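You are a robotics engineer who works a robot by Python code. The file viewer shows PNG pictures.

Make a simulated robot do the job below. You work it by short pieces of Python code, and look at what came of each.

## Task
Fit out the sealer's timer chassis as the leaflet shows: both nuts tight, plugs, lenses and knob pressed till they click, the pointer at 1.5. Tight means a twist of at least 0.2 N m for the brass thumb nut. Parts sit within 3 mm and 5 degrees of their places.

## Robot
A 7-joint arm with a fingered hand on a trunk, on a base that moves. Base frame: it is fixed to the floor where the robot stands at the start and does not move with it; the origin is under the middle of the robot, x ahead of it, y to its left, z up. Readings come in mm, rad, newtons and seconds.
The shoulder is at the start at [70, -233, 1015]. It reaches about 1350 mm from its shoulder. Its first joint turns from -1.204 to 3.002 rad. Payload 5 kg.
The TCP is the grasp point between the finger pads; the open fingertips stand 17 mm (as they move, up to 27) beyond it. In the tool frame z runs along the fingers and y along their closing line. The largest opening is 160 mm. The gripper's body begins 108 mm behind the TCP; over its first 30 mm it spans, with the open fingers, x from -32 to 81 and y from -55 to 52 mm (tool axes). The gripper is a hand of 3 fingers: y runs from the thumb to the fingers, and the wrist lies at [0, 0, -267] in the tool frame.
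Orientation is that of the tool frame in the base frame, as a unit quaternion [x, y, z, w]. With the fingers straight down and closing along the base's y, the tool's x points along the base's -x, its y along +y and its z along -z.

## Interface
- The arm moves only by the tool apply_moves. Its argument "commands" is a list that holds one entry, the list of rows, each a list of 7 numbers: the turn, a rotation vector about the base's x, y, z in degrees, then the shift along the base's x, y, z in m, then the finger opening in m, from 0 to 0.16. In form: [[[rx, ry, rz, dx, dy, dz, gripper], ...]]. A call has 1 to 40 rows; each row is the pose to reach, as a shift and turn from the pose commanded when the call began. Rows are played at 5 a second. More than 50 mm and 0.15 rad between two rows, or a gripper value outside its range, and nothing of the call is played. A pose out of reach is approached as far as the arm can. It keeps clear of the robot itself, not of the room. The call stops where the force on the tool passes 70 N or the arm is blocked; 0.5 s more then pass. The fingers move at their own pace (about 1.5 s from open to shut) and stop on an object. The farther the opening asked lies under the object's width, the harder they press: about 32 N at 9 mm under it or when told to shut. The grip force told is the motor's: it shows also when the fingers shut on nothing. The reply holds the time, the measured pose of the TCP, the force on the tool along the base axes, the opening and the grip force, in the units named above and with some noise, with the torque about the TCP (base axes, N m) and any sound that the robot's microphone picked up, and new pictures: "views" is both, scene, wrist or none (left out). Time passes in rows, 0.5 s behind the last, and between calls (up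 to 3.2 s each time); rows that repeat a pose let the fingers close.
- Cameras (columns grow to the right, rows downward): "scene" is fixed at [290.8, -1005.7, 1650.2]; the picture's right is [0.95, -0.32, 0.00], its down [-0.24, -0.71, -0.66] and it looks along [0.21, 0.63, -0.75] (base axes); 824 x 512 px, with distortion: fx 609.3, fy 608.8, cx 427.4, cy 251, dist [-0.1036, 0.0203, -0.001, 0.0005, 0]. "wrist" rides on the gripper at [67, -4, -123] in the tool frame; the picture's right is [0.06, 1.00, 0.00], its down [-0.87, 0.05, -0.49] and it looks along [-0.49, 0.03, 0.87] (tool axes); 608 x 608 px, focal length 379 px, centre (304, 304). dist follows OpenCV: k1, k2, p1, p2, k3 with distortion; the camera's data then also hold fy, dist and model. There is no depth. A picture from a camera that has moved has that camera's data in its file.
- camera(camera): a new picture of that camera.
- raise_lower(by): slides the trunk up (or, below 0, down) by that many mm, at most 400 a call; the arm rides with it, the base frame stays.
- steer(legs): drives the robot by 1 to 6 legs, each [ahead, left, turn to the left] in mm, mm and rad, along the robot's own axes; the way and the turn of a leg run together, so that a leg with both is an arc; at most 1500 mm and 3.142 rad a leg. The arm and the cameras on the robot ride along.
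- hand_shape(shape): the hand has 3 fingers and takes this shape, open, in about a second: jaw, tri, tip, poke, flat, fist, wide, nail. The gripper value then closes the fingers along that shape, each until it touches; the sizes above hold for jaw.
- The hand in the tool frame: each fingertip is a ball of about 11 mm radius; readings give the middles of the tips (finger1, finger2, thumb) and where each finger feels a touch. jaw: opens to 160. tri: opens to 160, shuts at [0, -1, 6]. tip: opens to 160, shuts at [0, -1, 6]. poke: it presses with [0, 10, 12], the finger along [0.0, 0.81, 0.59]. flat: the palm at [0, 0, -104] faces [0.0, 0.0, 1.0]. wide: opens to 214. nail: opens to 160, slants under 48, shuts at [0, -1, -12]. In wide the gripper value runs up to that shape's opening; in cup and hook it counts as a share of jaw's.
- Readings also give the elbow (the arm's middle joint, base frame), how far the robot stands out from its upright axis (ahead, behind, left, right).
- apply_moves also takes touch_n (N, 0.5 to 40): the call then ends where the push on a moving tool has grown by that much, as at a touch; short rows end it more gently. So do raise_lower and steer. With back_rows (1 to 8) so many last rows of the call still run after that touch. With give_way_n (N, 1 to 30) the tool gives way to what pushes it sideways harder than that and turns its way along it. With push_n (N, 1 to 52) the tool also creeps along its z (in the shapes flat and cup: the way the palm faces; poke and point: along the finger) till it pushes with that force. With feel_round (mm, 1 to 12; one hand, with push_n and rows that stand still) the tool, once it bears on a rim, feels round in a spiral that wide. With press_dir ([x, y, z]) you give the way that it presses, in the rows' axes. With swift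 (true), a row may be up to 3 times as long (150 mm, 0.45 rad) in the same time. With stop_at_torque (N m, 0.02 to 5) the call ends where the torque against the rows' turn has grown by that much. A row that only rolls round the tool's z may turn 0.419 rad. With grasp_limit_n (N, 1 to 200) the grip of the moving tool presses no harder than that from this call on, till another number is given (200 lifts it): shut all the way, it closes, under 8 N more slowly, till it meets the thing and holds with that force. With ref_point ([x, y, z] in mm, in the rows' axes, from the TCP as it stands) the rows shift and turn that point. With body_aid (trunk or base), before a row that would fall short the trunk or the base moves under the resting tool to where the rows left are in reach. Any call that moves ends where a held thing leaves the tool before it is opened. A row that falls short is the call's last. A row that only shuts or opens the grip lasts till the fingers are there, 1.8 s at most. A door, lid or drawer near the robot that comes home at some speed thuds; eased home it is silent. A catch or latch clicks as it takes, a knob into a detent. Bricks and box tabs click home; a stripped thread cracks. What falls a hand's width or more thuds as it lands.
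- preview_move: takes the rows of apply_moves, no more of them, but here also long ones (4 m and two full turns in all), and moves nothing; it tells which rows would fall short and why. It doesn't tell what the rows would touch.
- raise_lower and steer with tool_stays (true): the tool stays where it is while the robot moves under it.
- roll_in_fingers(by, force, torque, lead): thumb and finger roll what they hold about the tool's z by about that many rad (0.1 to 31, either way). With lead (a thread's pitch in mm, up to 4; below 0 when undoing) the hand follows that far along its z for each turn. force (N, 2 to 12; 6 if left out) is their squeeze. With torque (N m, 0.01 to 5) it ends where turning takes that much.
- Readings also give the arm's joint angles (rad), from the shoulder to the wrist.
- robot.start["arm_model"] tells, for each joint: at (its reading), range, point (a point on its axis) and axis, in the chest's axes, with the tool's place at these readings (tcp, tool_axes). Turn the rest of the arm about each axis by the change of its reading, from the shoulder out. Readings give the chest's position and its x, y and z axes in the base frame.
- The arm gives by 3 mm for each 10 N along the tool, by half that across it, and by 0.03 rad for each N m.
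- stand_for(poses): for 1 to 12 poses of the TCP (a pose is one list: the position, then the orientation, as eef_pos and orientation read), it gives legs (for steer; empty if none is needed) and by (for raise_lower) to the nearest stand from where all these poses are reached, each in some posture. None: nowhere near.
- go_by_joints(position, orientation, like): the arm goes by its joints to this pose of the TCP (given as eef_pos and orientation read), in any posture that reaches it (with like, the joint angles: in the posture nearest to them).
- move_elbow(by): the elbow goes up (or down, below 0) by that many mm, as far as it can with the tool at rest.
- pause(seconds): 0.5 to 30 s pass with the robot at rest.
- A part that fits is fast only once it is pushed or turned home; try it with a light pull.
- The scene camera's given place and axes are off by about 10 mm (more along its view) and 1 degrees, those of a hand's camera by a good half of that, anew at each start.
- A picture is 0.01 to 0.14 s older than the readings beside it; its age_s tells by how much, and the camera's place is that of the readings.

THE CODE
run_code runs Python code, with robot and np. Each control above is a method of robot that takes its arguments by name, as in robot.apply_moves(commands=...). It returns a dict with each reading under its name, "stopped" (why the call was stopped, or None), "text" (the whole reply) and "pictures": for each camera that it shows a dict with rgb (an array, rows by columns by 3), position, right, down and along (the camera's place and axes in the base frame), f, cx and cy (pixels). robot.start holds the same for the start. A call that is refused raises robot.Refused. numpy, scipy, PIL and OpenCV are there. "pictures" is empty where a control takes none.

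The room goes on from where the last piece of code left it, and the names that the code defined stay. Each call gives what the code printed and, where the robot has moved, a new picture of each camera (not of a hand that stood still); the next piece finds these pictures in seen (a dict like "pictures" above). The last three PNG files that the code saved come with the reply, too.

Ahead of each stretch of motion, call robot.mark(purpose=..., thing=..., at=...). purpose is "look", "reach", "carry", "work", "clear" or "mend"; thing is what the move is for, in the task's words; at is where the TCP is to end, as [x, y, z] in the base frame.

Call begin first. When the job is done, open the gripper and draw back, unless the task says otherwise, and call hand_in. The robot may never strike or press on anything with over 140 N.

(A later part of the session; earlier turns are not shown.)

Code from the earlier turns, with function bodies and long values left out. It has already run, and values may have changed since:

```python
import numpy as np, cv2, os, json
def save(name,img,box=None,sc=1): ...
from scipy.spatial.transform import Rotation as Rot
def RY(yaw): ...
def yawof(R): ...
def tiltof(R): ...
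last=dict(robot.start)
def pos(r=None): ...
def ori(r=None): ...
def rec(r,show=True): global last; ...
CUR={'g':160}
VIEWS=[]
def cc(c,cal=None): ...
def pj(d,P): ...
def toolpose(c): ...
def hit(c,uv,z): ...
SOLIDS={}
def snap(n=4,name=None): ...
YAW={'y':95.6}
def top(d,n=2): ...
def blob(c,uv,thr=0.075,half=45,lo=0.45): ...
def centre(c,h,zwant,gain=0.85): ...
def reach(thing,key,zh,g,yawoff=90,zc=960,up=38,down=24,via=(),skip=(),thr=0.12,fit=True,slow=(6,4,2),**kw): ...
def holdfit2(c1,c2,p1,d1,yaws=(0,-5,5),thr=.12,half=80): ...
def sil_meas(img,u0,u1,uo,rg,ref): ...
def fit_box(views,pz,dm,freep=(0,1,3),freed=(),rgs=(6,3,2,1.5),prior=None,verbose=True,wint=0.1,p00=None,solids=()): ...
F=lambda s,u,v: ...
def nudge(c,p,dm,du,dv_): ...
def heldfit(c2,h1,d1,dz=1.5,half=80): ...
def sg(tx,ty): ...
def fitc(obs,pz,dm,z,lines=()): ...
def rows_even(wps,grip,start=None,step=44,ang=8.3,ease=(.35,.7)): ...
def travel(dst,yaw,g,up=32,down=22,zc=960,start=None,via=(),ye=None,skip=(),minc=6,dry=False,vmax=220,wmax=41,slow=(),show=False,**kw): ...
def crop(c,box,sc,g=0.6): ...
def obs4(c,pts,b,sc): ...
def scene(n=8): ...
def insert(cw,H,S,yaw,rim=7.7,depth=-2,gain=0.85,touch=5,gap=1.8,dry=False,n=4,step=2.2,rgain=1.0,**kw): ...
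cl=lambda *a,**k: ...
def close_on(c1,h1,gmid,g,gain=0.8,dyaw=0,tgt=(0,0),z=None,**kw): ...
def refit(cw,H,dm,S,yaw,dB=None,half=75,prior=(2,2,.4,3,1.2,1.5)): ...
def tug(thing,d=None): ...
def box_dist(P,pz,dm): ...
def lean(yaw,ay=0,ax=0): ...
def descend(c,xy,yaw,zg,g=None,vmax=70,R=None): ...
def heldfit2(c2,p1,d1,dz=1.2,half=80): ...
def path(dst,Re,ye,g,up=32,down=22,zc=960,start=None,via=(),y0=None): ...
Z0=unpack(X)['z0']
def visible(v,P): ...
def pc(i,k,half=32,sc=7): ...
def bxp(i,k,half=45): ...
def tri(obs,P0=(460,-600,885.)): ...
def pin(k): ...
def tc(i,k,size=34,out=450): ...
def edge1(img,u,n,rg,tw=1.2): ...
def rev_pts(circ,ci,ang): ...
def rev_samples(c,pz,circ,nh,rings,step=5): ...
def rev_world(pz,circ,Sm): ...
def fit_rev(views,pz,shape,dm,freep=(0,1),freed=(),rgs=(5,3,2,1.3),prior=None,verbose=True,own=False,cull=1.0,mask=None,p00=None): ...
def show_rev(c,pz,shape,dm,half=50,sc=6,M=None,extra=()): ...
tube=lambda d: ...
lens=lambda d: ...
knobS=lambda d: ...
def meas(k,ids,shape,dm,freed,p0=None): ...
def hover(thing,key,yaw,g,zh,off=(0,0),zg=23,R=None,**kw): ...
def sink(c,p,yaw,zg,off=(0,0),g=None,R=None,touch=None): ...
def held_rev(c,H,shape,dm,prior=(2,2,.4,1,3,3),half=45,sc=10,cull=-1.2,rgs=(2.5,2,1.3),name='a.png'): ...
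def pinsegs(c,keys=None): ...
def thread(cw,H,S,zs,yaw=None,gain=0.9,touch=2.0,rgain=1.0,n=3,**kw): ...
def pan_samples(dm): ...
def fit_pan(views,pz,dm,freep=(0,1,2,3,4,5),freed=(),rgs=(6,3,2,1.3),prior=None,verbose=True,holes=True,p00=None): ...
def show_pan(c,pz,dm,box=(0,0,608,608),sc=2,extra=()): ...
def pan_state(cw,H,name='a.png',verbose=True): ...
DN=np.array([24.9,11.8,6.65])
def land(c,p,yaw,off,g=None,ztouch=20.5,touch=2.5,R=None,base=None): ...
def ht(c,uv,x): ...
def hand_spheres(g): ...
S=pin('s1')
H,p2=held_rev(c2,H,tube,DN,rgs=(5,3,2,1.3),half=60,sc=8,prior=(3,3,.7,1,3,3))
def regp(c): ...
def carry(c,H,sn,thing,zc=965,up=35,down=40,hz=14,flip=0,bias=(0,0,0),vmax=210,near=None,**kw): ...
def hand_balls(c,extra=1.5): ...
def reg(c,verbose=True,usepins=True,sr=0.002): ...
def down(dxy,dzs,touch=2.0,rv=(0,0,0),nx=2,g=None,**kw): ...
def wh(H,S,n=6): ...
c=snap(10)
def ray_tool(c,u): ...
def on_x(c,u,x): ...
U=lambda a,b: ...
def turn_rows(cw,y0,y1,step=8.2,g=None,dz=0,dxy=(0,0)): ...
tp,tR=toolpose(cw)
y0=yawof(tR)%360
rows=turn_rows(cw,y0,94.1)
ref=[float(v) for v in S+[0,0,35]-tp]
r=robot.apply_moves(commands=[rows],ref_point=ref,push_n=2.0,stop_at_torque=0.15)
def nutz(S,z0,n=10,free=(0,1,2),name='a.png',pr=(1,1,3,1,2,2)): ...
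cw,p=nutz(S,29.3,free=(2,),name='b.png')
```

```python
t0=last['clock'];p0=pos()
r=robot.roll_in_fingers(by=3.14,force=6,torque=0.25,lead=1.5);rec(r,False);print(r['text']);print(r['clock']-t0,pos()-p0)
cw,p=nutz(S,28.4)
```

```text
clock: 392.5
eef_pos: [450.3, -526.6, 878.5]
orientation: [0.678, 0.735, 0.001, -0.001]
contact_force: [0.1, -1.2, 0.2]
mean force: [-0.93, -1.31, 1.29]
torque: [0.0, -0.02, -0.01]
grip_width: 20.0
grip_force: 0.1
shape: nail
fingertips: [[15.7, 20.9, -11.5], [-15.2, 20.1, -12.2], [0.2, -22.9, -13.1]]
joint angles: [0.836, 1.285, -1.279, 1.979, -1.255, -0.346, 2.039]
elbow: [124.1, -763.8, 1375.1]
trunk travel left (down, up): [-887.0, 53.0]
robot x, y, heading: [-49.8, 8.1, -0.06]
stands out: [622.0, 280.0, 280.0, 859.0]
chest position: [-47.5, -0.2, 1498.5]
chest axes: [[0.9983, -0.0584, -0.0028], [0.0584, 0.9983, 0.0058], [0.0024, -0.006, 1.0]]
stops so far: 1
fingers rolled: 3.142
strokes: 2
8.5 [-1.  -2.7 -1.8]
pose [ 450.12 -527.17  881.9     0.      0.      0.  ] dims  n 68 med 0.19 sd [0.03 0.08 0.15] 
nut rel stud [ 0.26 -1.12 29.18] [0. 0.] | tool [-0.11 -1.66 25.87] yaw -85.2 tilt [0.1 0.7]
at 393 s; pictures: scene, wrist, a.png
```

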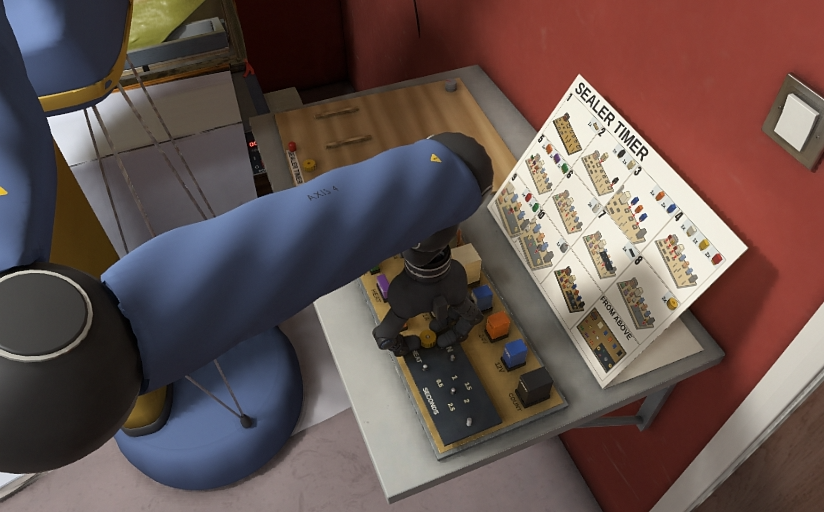

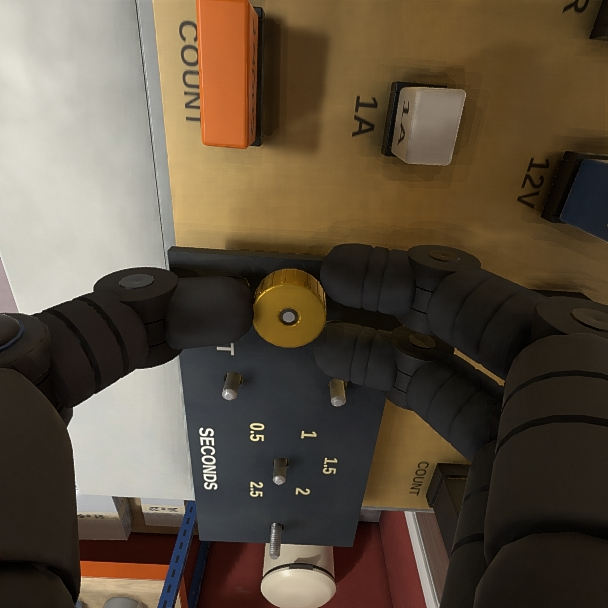

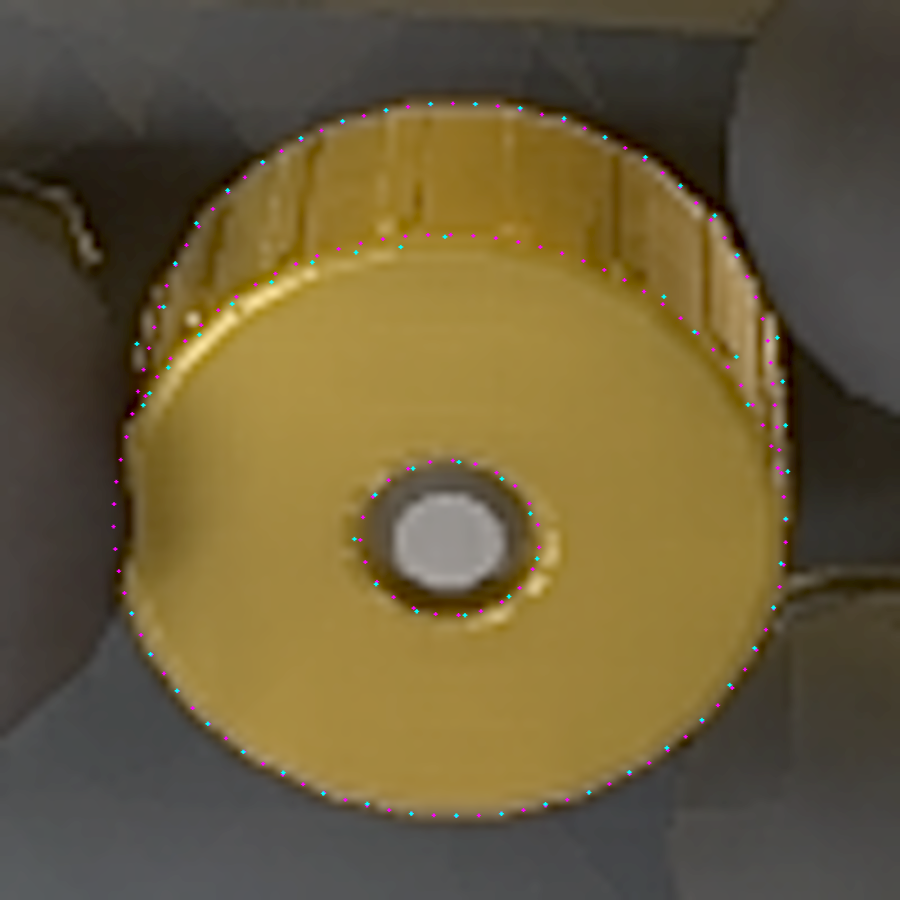

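```python
CUR['g']=20;YAW['y']=yawof(ori())
def ease(total,vmax=23.0,acc=9.0):
    "row angles, ramped"
    T=abs(total)
    for n in range(2,41):
        v=np.minimum(vmax,np.minimum(np.arange(1,n+1),np.arange(n,0,-1))*acc)
        if v.sum()>=T: break
    return np.cumsum(v)/v.sum()*total
def spin_rows(deg,g,d=(0,0,0),vmax=23.0,acc=9.0,g0=None):
    "deg>0: counter-clockwise seen from above"
    ax=-ori().apply([0,0,1]);A=ease(deg,vmax,acc)
    return [[float(x) for x in [*(ax*a),*(np.array(d)*a/deg/1000),g/1000]] for a in A]
tp,tR=toolpose(cw)
d=np.r_[S[:2]+[0.2,-0.85]-tp[:2],S[2]+27.8-tp[2]];print(d)
rows=[[0,0,0,0,0,0.001,0.028]]+spin_rows(105+85.2,28,d=(d[0],d[1],0))
for i,rw in enumerate(rows[1:]): rw[5]=float(d[2]/1000)
print(np.round(rows,4));print(robot.preview_move(commands=[rows])['text'])
try:
    r=robot.apply_moves(commands=[rows],stop_at_torque=0.2);rec(r,False);CUR['g']=28;print(r['text'])
    YAW['y']=yawof(ori());cw,p=nutz(S,28.4)
except robot.Refused as e: print('refused',e)
```

```text
[0.312 0.805 1.928]
[[  0.      0.      0.      0.      0.      0.001   0.028]
 [  0.001  -0.025   8.916   0.      0.      0.002   0.028]
 [  0.003  -0.076  26.747   0.      0.      0.002   0.028]
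 [  0.006  -0.14   49.531   0.      0.      0.002   0.028]
 [  0.008  -0.204  72.315   0.      0.      0.002   0.028]
 [  0.011  -0.269  95.1     0.      0.      0.002   0.028]
 [  0.013  -0.333 117.884   0.      0.001   0.002   0.028]
 [  0.016  -0.398 140.668   0.      0.001   0.002   0.028]
 [  0.019  -0.462 163.452   0.      0.001   0.002   0.028]
 [  0.021  -0.512 181.284   0.      0.001   0.002   0.028]
 [  0.022  -0.538 190.199   0.      0.001   0.002   0.028]]
every row is in reach
fingertips at the last pose, as now bent (base frame): [[434.0, -544.0, 892.0], [428.0, -515.0, 892.0], [473.0, -519.0, 893.0]]
clock: 395.2
eef_pos: [451.9, -524.0, 879.5]
orientation: [0.795, -0.607, -0.005, 0.0]
contact_force: [-0.5, -0.8, 0.2]
torque: [0.02, -0.02, 0.01]
grip_width: 26.4
grip_force: 0.1
shape: nail
fingertips: [[15.5, 24.4, -11.8], [-13.9, 23.4, -12.3], [0.0, -26.0, -12.9]]
joint angles: [0.944, 1.286, -1.407, 1.979, -1.229, -0.323, -1.272]
elbow: [135.0, -765.9, 1389.3]
joints allow a turn about the tool's z of: [4.189, -1.745]
trunk travel left (down, up): [-887.0, 53.0]
robot x, y, heading: [-49.8, 8.1, -0.058]
stands out: [625.0, 280.0, 280.0, 857.0]
chest position: [-47.4, -0.2, 1498.4]
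chest axes: [[0.9983, -0.0584, -0.0029], [0.0584, 0.9983, 0.0058], [0.0025, -0.0059, 1.0]]
stops so far: 1
pose [ 449.95 -526.49  881.27    0.      0.      0.  ] dims  n 74 med 0.2 sd [0.03 0.08 0.15] 
nut rel stud [ 0.09 -0.44 28.55] [0. 0.] | tool [ 0.26  1.86 26.87] yaw 104.6 tilt [-0.2  0.3]
at 395 s; pictures: scene, wrist, a.png
```

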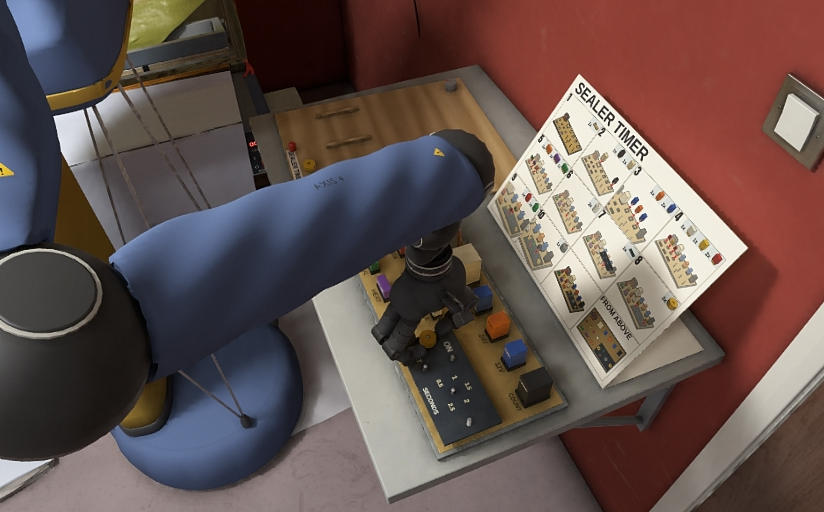

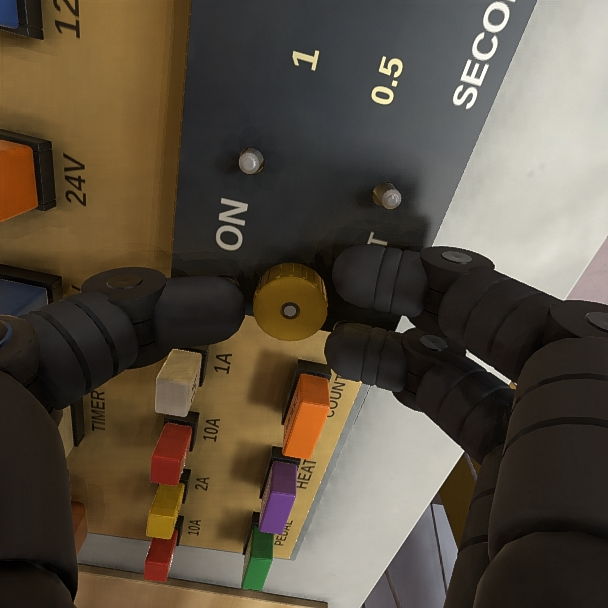

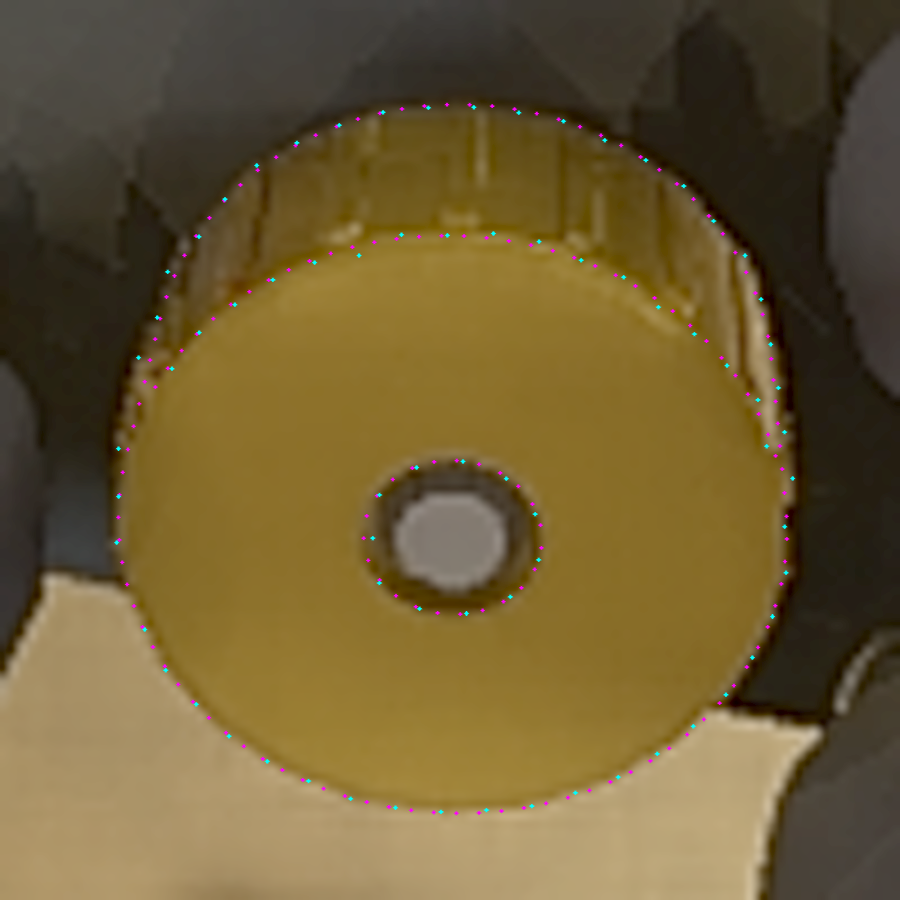

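```python
def fwd(deg,d=(0,0,0),tq=0.14,lim=8,vmax=23.0,acc=9.0,close=True):
    rows=([[0,0,0,0,0,0,0.0]] if close else [])+spin_rows(-deg,0,d=d,vmax=vmax,acc=acc)
    y0=yawof(ori());r=robot.apply_moves(commands=[rows],stop_at_torque=tq,grasp_limit_n=lim);rec(r,False);CUR['g']=0;YAW['y']=yawof(ori())
    print('fwd: turned',round((y0-YAW['y'])%360,1),'F',r['contact_force'],'T',r['torque'],'grip',r['grip_width'],r['grip_force'],r.get('touch'),r.get('heard'),r['stopped'],'pos',r['eef_pos'],'j7',r['joint angles'][6],r['clock']);return r
def back(deg,d=(0,0,0),g=28):
    rows=[[0,0,0,0,0,0,g/1000]]+spin_rows(deg,g,d=d)
    r=robot.apply_moves(commands=[rows],stop_at_torque=0.15);rec(r,False);CUR['g']=g;YAW['y']=yawof(ori())
    print('back: yaw',round(YAW['y'],1),'F',r['contact_force'],'T',r['torque'],r.get('touch'),r.get('heard'),r['stopped'],'pos',r['eef_pos'],'j7',r['joint angles'][6],r['elbow'],r['clock']);return r
r=fwd(205,d=(0,-0.6,-0.4))
cw,p=nutz(S,27.8,name='b.png')
if not r['stopped']:
    r=back(205,d=(0,0,0.4));cw,p=nutz(S,27.8)
```

```text
fwd: turned 71.7 F [0.8, -0.9, -0.4] T [-0.16, -0.15, -0.04] grip 8.8 8.4 [[9.2, 9.8, -7.5], [-8.9, 4.3, -5.6], [0.6, -11.5, -12.1]] None stopped in row 7: the torque grew by the amount asked; the commanded pose is now the measured one pos [451.7, -524.2, 882.2] j7 -0.017 397.4
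pose [ 450.28 -525.93  880.71    0.      0.      0.  ] dims  n 45 med 0.15 sd [0.1  0.05 0.21] 
nut rel stud [ 0.42  0.12 27.99] [0. 0.] | tool [ 2.67  1.79 27.36] yaw 33.6 tilt [-0.2 -0.3]
at 397 s; pictures: scene, wrist, b.png
```

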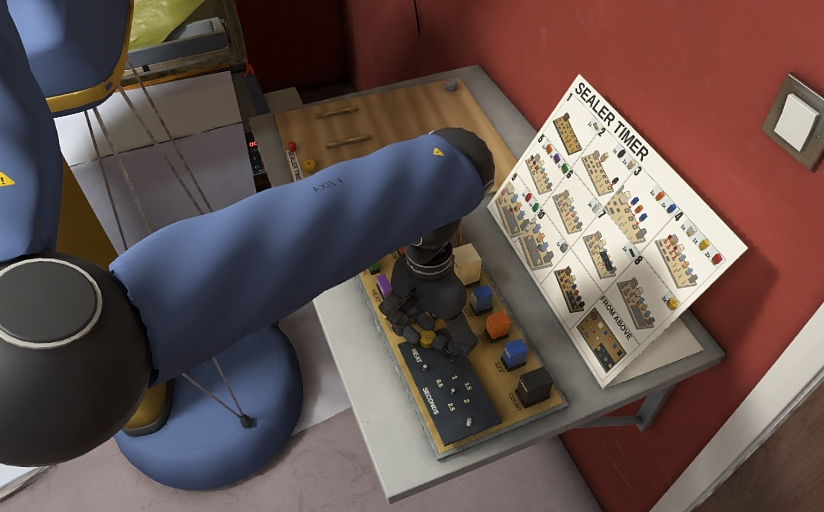

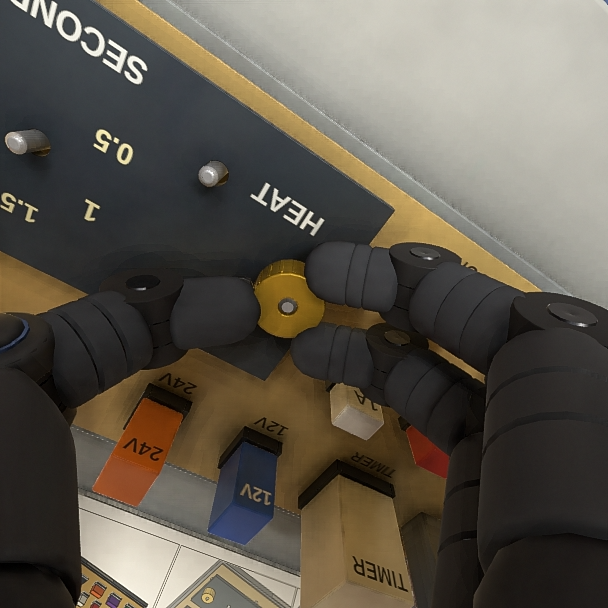

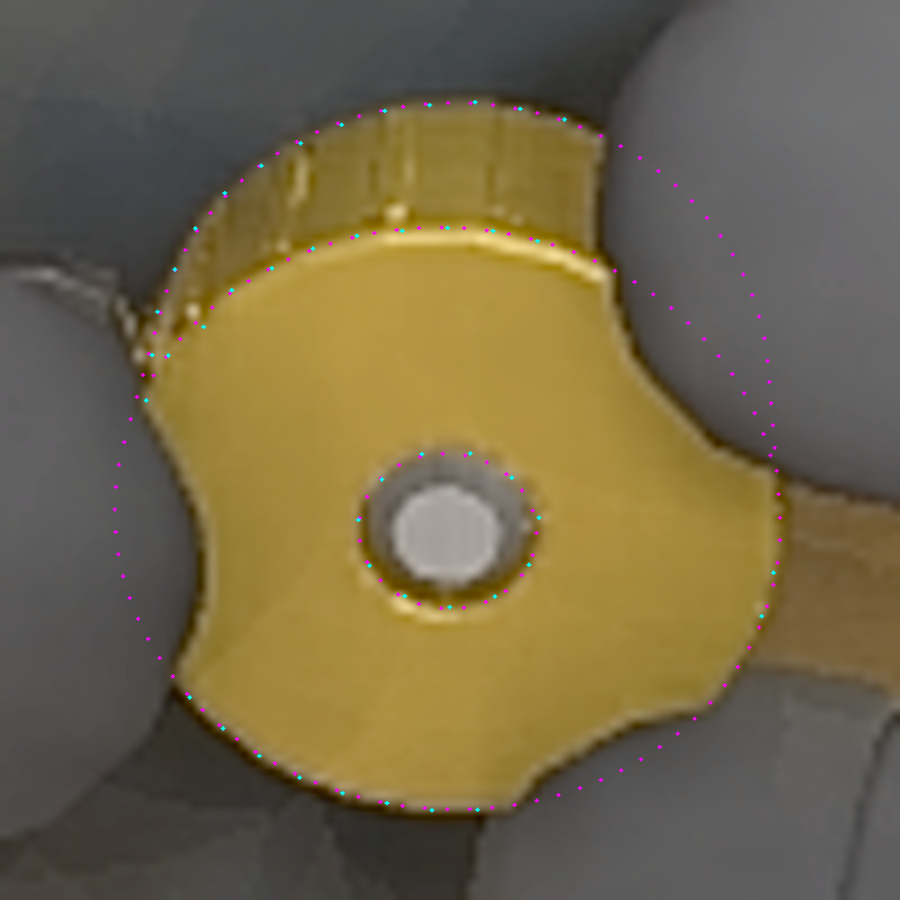

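```python
def centre(cw,p,zt,e=(1.3,0.4)):
    tp,tR=toolpose(cw);h=tR.inv().apply(p[:3]+[0,0,8]-tp);d=tR.apply([h[0]-e[0],h[1]-e[1],0]);d[2]=Z0+zt-tp[2];print('nut in tool',h.round(1),'->',d.round(1));return d
d=centre(cw,p,30.0)
robot.mark(purpose='work',thing='screw the first brass thumb nut down',at=[float(v) for v in pos()+d])
r=robot.apply_moves(commands=[[[0,0,0,0,0,0.001,0.018],[0,0,0,d[0]/1000,d[1]/1000,d[2]/1000,0.018]]]);rec(r,False);CUR['g']=18
print(r['contact_force'],r['torque'],r.get('touch'),r['fingertips'])
cw,p=nutz(S,27.9)
d=centre(cw,p,30.0)
```

```text
nut in tool [ 2.8 -0.2 -8.6] -> [-1.  -1.3  2.6]
[-0.2, -0.4, 0.2] [0.01, -0.01, 0.0] None [[15.5, 19.1, -11.3], [-14.9, 16.1, -12.0], [-0.1, -23.3, -12.3]]
pose [ 450.25 -526.07  880.85    0.      0.      0.  ] dims  n 59 med 0.13 sd [0.08 0.05 0.17] 
nut rel stud [ 0.39 -0.03 28.13] [0. 0.] | tool [ 2.12  0.91 29.1 ] yaw 33.8 tilt [-0.5  0. ]
nut in tool [ 2.   0.2 -7. ] -> [-0.5 -0.5  0.9]
at 398 s; pictures: scene, wrist, a.png
```

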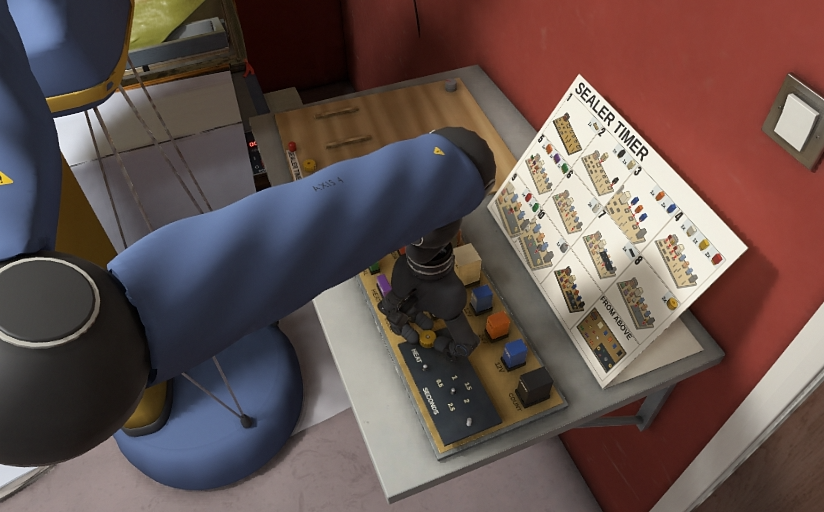

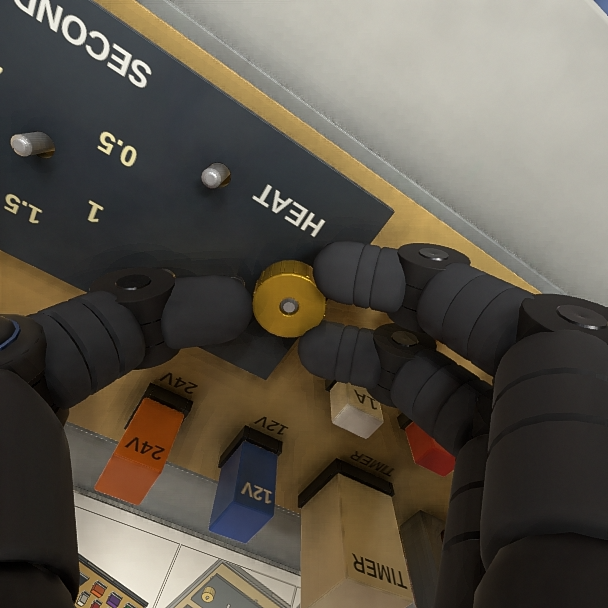

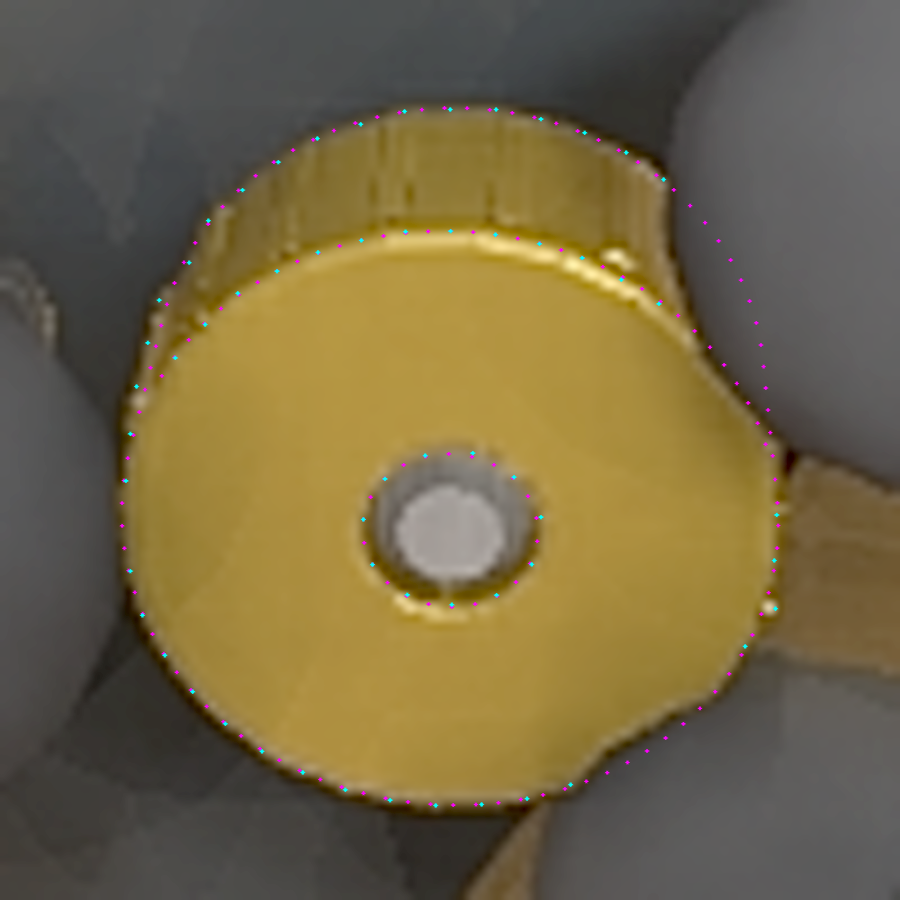

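```python
r=fwd(134,d=(-0.2,-0.3,0.4))
cw,p=nutz(S,27.5,name='b.png');d=centre(cw,p,30.0)
if not r['stopped']:
    r=back(268,d=(d[0]*0.6,d[1]*0.6,max(0,d[2])));cw,p=nutz(S,27.5);d=centre(cw,p,30.0)
```

```text
fwd: turned 134.3 F [-1.2, -0.5, 0.1] T [0.03, -0.05, 0.01] grip 10.5 8.6 [[8.9, 7.9, -3.7], [-9.0, 7.5, -2.6], [0.9, -11.2, -10.0]] None None pos [450.5, -525.7, 883.9] j7 2.313 400.8
pose [ 450.24 -525.4   881.13    0.      0.      0.  ] dims  n 43 med 0.23 sd [0.05 0.11 0.22] 
nut rel stud [ 0.38  0.64 28.41] [0. 0.] | tool [-0.07 -0.39 30.3 ] yaw -100.1 tilt [-0.3  0.4]
nut in tool [ 1.1  0.2 -6.1] -> [-0.2 -0.1 -0.3]
back: yaw 167.8 F [1.3, -0.7, 0.1] T [-0.01, -0.02, 0.01] None None None pos [450.7, -526.3, 883.5] j7 -2.365 [136.7, -764.6, 1397.1] 405.2
pose [ 449.68 -525.56  878.84    0.      0.      0.  ] dims  n 64 med 0.33 sd [0.1  0.04 0.19] 
nut rel stud [-0.18  0.49 26.13] [0. 0.] | tool [ 0.3  -0.79 29.81] yaw 167.8 tilt [-0.4  0.3]
nut in tool [-0.8 -1.2 -4.3] -> [-1.7  2.   0.2]
at 405 s; pictures: scene, wrist, b.png, a.png
```

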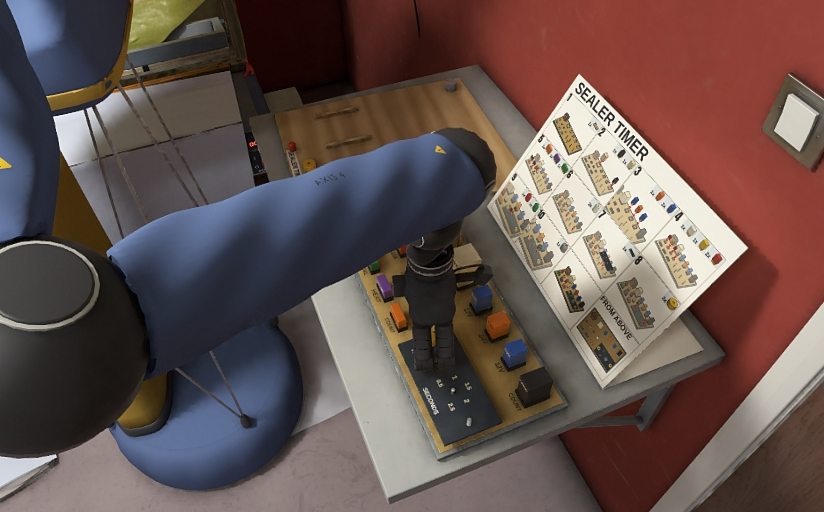

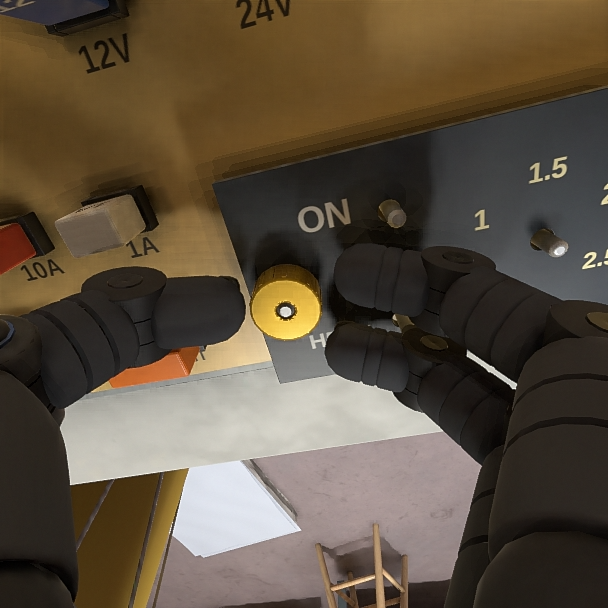

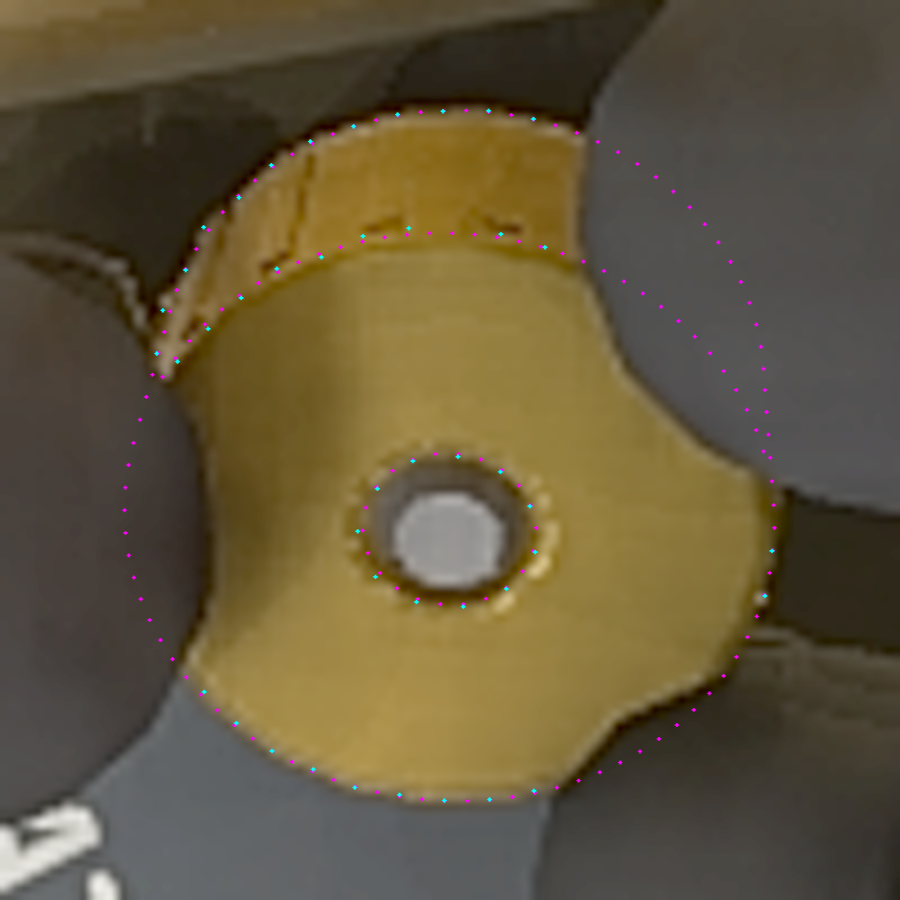

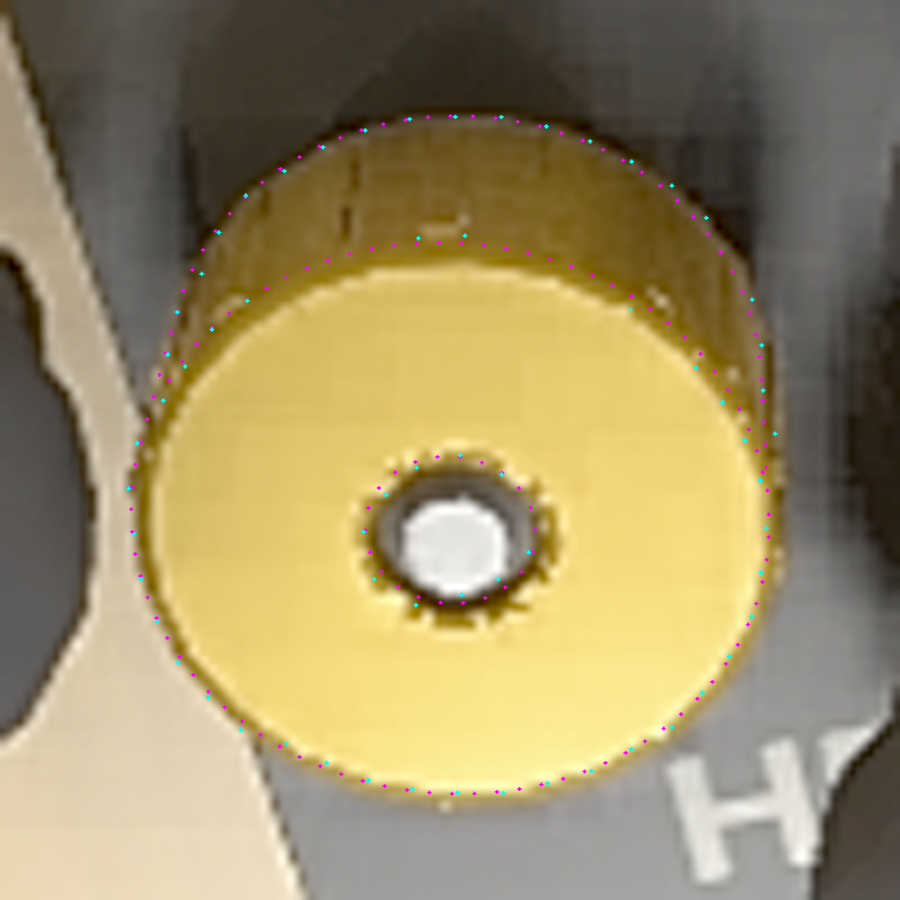

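```python
disc=lambda d:([(d[0]/2,0),(d[0]/2,0.01)],2,[])
def studtop(cw,S,show=False):
    d=cc(cw);u=pj(d,S+[0,0,40])[0];im=cw['rgb'].astype(np.float32);b=im[:,:,2]
    x0,y0=int(u[0])-12,int(u[1])-12;sub=cv2.resize(b[y0:y0+25,x0:x0+25],None,fx=8,fy=8,interpolation=cv2.INTER_CUBIC)
    g=cv2.GaussianBlur(sub,(0,0),16);cy,cx=np.unravel_index(np.argmax(g[60:140,60:140]),(80,80));cy+=60;cx+=60
    hi=np.median(sub[cy-12:cy+12,cx-12:cx+12]);pts=[]
    for a in np.linspace(0,2*np.pi,48,endpoint=False):
        rr=np.arange(20,70,0.5);v=cv2.remap(sub,(cx+rr*np.cos(a)).astype(np.float32)[None],(cy+rr*np.sin(a)).astype(np.float32)[None],cv2.INTER_LINEAR)[0]
        k=np.argmin(np.gradient(v));pts.append([cx+rr[k]*np.cos(a),cy+rr[k]*np.sin(a)])
    (ex,ey),ax,_=cv2.fitEllipse(np.array(pts,np.float32));uv=np.array([x0+(ex+.5)/8-.5,y0+(ey+.5)/8-.5])
    return hit(cw,uv,S[2]+40),np.array(ax)/8
def nuth(c,S,z0=27.5):
    cw=reg(c,verbose=False);P,ax=studtop(cw,S);p=np.r_[P[:2],S[2]+z0,0,0,0]
    p,dm=fit_rev([cw],p,tube,DN,freep=(2,),freed=(0,2),rgs=(3,2,1.3),prior=[1,1,5,1,2,2],cull=-1.0,verbose=False)
    return round(yawof(toolpose(cw)[1])),(P-S)[:2].round(2),ax.round(1),round(p[2]-S[2],2),dm.round(2)
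for c_ in VIEWS[-10:]:
    try: print(c_['name'],nuth(c_,S))
    except Exception as e: print(c_['name'],e)
```

```text
126 (-177, array([0.47, 0.26]), array([11. , 12.2]), np.float64(28.3), array([24.69, 11.8 ,  7.12]))
127 (95, array([ 0.29, -0.18]), array([10.3, 11.9]), np.float64(28.51), array([25.02, 11.8 ,  6.68]))
128 (95, array([ 0.3 , -0.19]), array([10.4, 11.9]), np.float64(28.52), array([25.02, 11.8 ,  6.69]))
129 (95, array([ 0.3 , -0.19]), array([10.3, 11.9]), np.float64(28.52), array([25.02, 11.8 ,  6.69]))
130 (-85, array([ 0.24, -1.83]), array([10.5, 12. ]), np.float64(27.98), array([25.18, 11.8 ,  6.73]))
131 (105, array([ 0.08, -0.13]), array([10.5, 12.2]), np.float64(28.0), array([25.07, 11.8 ,  6.65]))
132 (34, array([0.43, 0.09]), array([10.4, 11.7]), np.float64(27.98), array([24.88, 11.8 ,  6.68]))
133 (34, array([0.4 , 0.09]), array([10.1, 12.6]), np.float64(28.02), array([24.97, 11.8 ,  6.74]))
134 (-100, array([0.26, 0.08]), array([10.3, 11.8]), np.float64(27.35), array([25.15, 11.8 ,  6.76]))
135 (168, array([0.22, 0.12]), array([10.4, 11.6]), np.float64(27.58), array([23.69, 11.8 ,  7.04]))
at 405 s; pictures: none, as the robot has not moved
```

```python
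def look(S,z0,zt,e=(0.3,0.1),name=None):
    c=snap(6);cw=reg(c,verbose=False);P,ax=studtop(cw,S);p=np.r_[P[:2],S[2]+z0,0,0,0]
    p,dm=fit_rev([cw],p,tube,DN,freep=(2,),freed=(0,2),rgs=(3,2,1.3),prior=[1,1,5,1,2,2],cull=-1.0,verbose=False)
    tp,tR=toolpose(cw);h=tR.inv().apply(P-tp);d=tR.apply([h[0]-e[0],h[1]-e[1],0]);d[2]=Z0+zt-tp[2]
    print('   nut foot',round(p[2]-S[2],2),dm.round(1),'stud',(P-S)[:2].round(1),'in tool',h[:2].round(1),'tool z',round(tp[2]-Z0,1),'tilt',tiltof(tR).round(1),'->',d.round(1))
    if name: save(name,show_rev(cw,p,tube,dm,50,9,fit_rev.MS[0]))
    return cw,p[2]-S[2],d
def fwd(deg,d=(0,0,0),d0=(0,0,0),tq=0.14,lim=8,vmax=23.0,acc=9.0,close=True):
    rows=([[0,0,0,0,0,0,0.0]] if close else [])+spin_rows(-deg,0,d=d,vmax=vmax,acc=acc)
    for i,rw in enumerate(rows):
        if i or not close: rw[3:6]=[float(a+b/1000) for a,b in zip(rw[3:6],d0)]
    y0=yawof(ori());r=robot.apply_moves(commands=[rows],stop_at_torque=tq,grasp_limit_n=lim);rec(r,False);CUR['g']=0;YAW['y']=yawof(ori())
    print('fwd: turned',round((y0-YAW['y'])%360,1),'F',r['contact_force'],'T',r['torque'],'grip',r['grip_width'],r['grip_force'],r.get('touch'),r.get('heard'),r['stopped'],'j7',r['joint angles'][6],r['clock']);return r
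zn=27.4
r=fwd(268,d0=(-0.3,0.8,0),d=(0,0,-0.3));cw,zn,d=look(S,zn-0.75,29.6,name='b.png')
if not r['stopped']:
    r=back(268,d=(0,0,np.clip(d[2],-0.3,1)));cw,zn,d=look(S,zn,29.6,name='a.png')
```

```text
fwd: turned 268.2 F [3.0, 1.8, 1.8] T [0.0, -0.02, 0.02] grip 10.5 8.1 [[8.9, 6.1, -2.4], [-9.4, 7.3, -2.9], [1.1, -13.5, -8.5]] None None j7 2.306 409.7
   nut foot 26.38 [25.  11.8  6.2] stud [0.1 0.1] in tool [-0.1 -1.4] tool z 30.1 tilt [-0.2  0.4] -> [-1.5 -0.1 -0.5]
back: yaw 167.8 F [0.9, 0.5, -0.1] T [-0.03, 0.0, 0.01] None None None pos [450.2, -524.4, 883.8] j7 -2.365 [134.2, -767.4, 1394.9] 414.0
   nut foot 25.94 [24.8 11.8  6.4] stud [0.2 0.1] in tool [0.7 0.7] tool z 30.9 tilt [0.  0.4] -> [ 0.3 -0.7 -1.3]
at 414 s; pictures: scene, wrist, b.png, a.png
```

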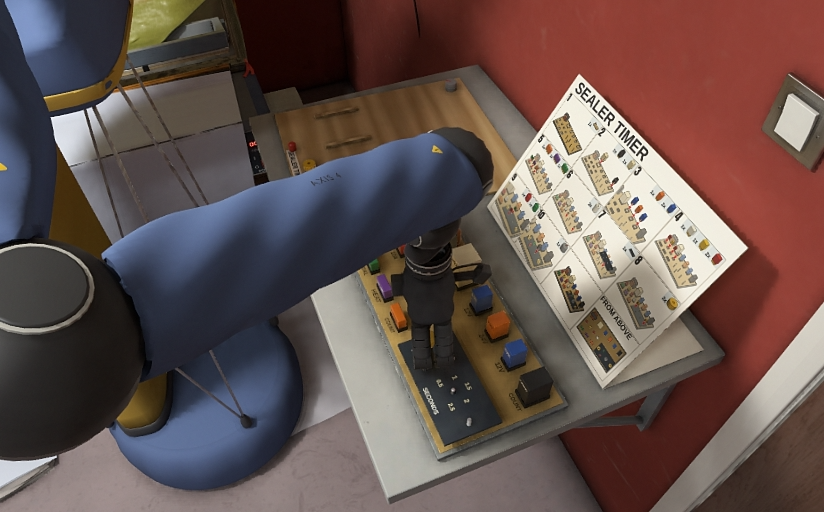

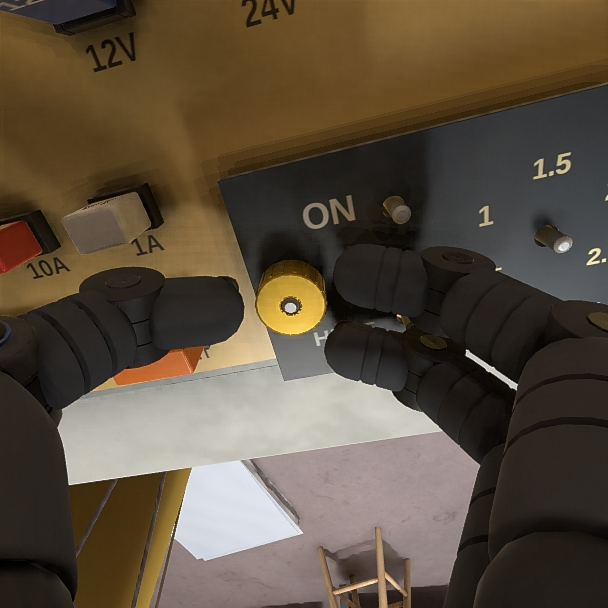

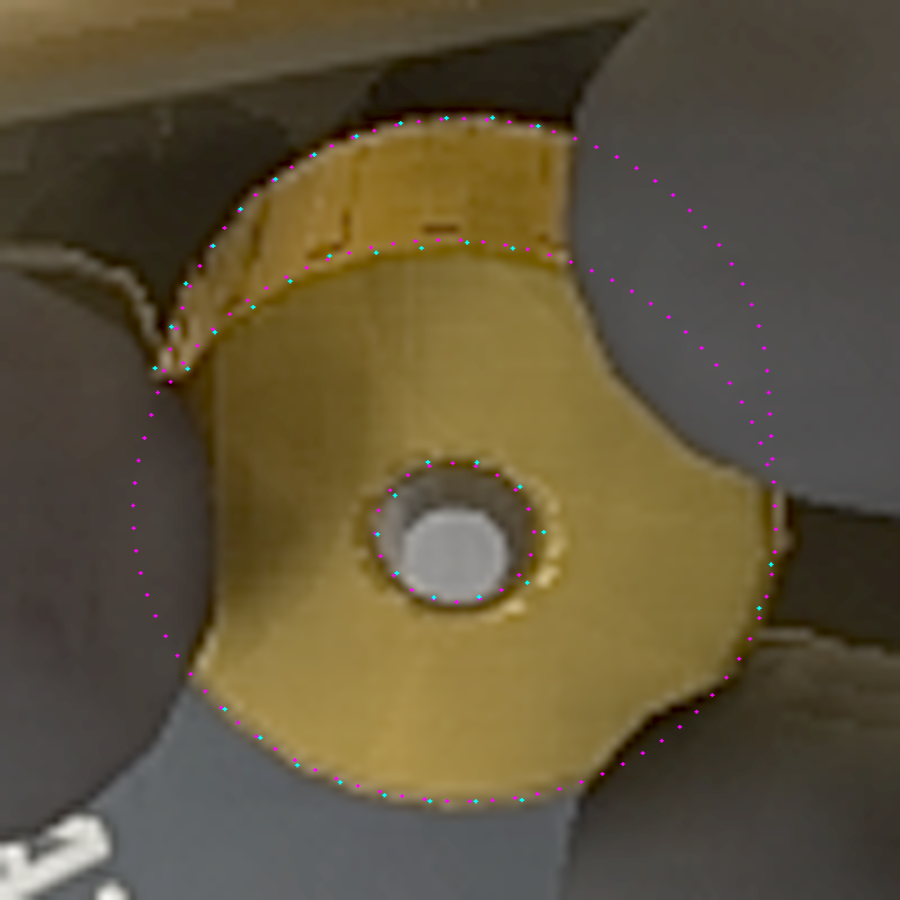

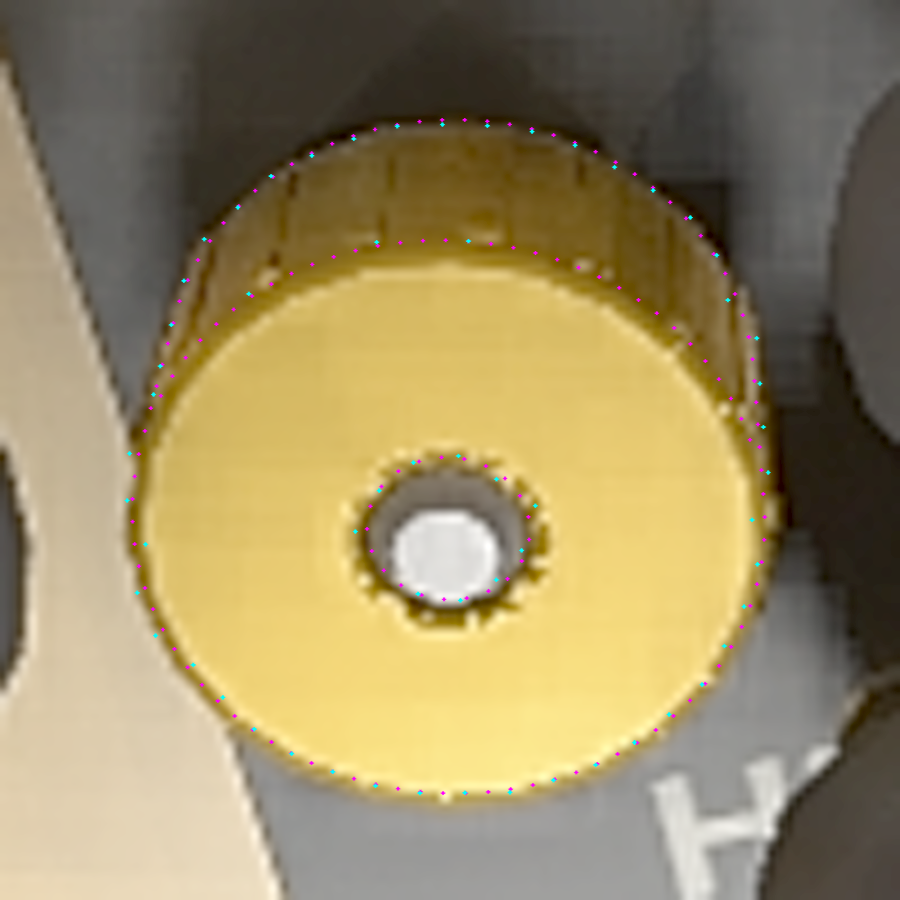

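```python
def fwd(deg,d=(0,0,0),d0=(0,0,0),tq=0.14,lim=8,vmax=23.0,acc=9.0,close=True):
    rows=([[0,0,0,0,0,0,0.022],[0,0,0,0,0,0,0.0]] if close else [])+spin_rows(-deg,0,d=d,vmax=vmax,acc=acc)
    for rw in rows: rw[3:6]=[float(a+b/1000) for a,b in zip(rw[3:6],d0)]
    y0=yawof(ori());r=robot.apply_moves(commands=[rows],stop_at_torque=tq,grasp_limit_n=lim);rec(r,False);CUR['g']=0;YAW['y']=yawof(ori())
    print('fwd: turned',round((y0-YAW['y'])%360,1),'F',r['contact_force'],'T',r['torque'],'grip',r['grip_width'],r['grip_force'],r.get('touch'),r.get('heard'),r['stopped'],'j7',r['joint angles'][6],r['clock']);return r
r=fwd(268,d0=(0,-0.5,-1.0),d=(-0.4,0,-0.2));cw,zn,d=look(S,zn-0.6,29.6,name='b.png')
if not r['stopped']:
    r=back(268,d=(0,0,np.clip(d[2],-0.3,1)));cw,zn,d=look(S,zn,29.6,name='a.png')
```

```text
fwd: turned 268.4 F [3.0, -0.3, 1.5] T [-0.02, -0.01, 0.01] grip 10.7 8.5 [[8.9, 8.8, -2.9], [-9.4, 7.0, -2.1], [1.8, -12.5, -9.8]] None None j7 2.299 418.8
   nut foot 25.79 [24.9 11.8  6.8] stud [0.  0.1] in tool [ 0.9 -0.4] tool z 29.3 tilt [0.3 0.8] -> [-0.4  0.7  0.3]
back: yaw 167.9 F [-0.3, 0.0, 0.4] T [0.0, 0.0, 0.05] None None None pos [450.8, -525.4, 883.6] j7 -2.374 [131.3, -767.1, 1393.7] 423.5
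   nut foot 25.37 [24.7 11.8  6.3] stud [0.3 0.1] in tool [ 0.6 -0.3] tool z 30.6 tilt [0.5 0.5] -> [ 0.4  0.3 -1. ]
at 423 s; pictures: scene, wrist, b.png, a.png
```

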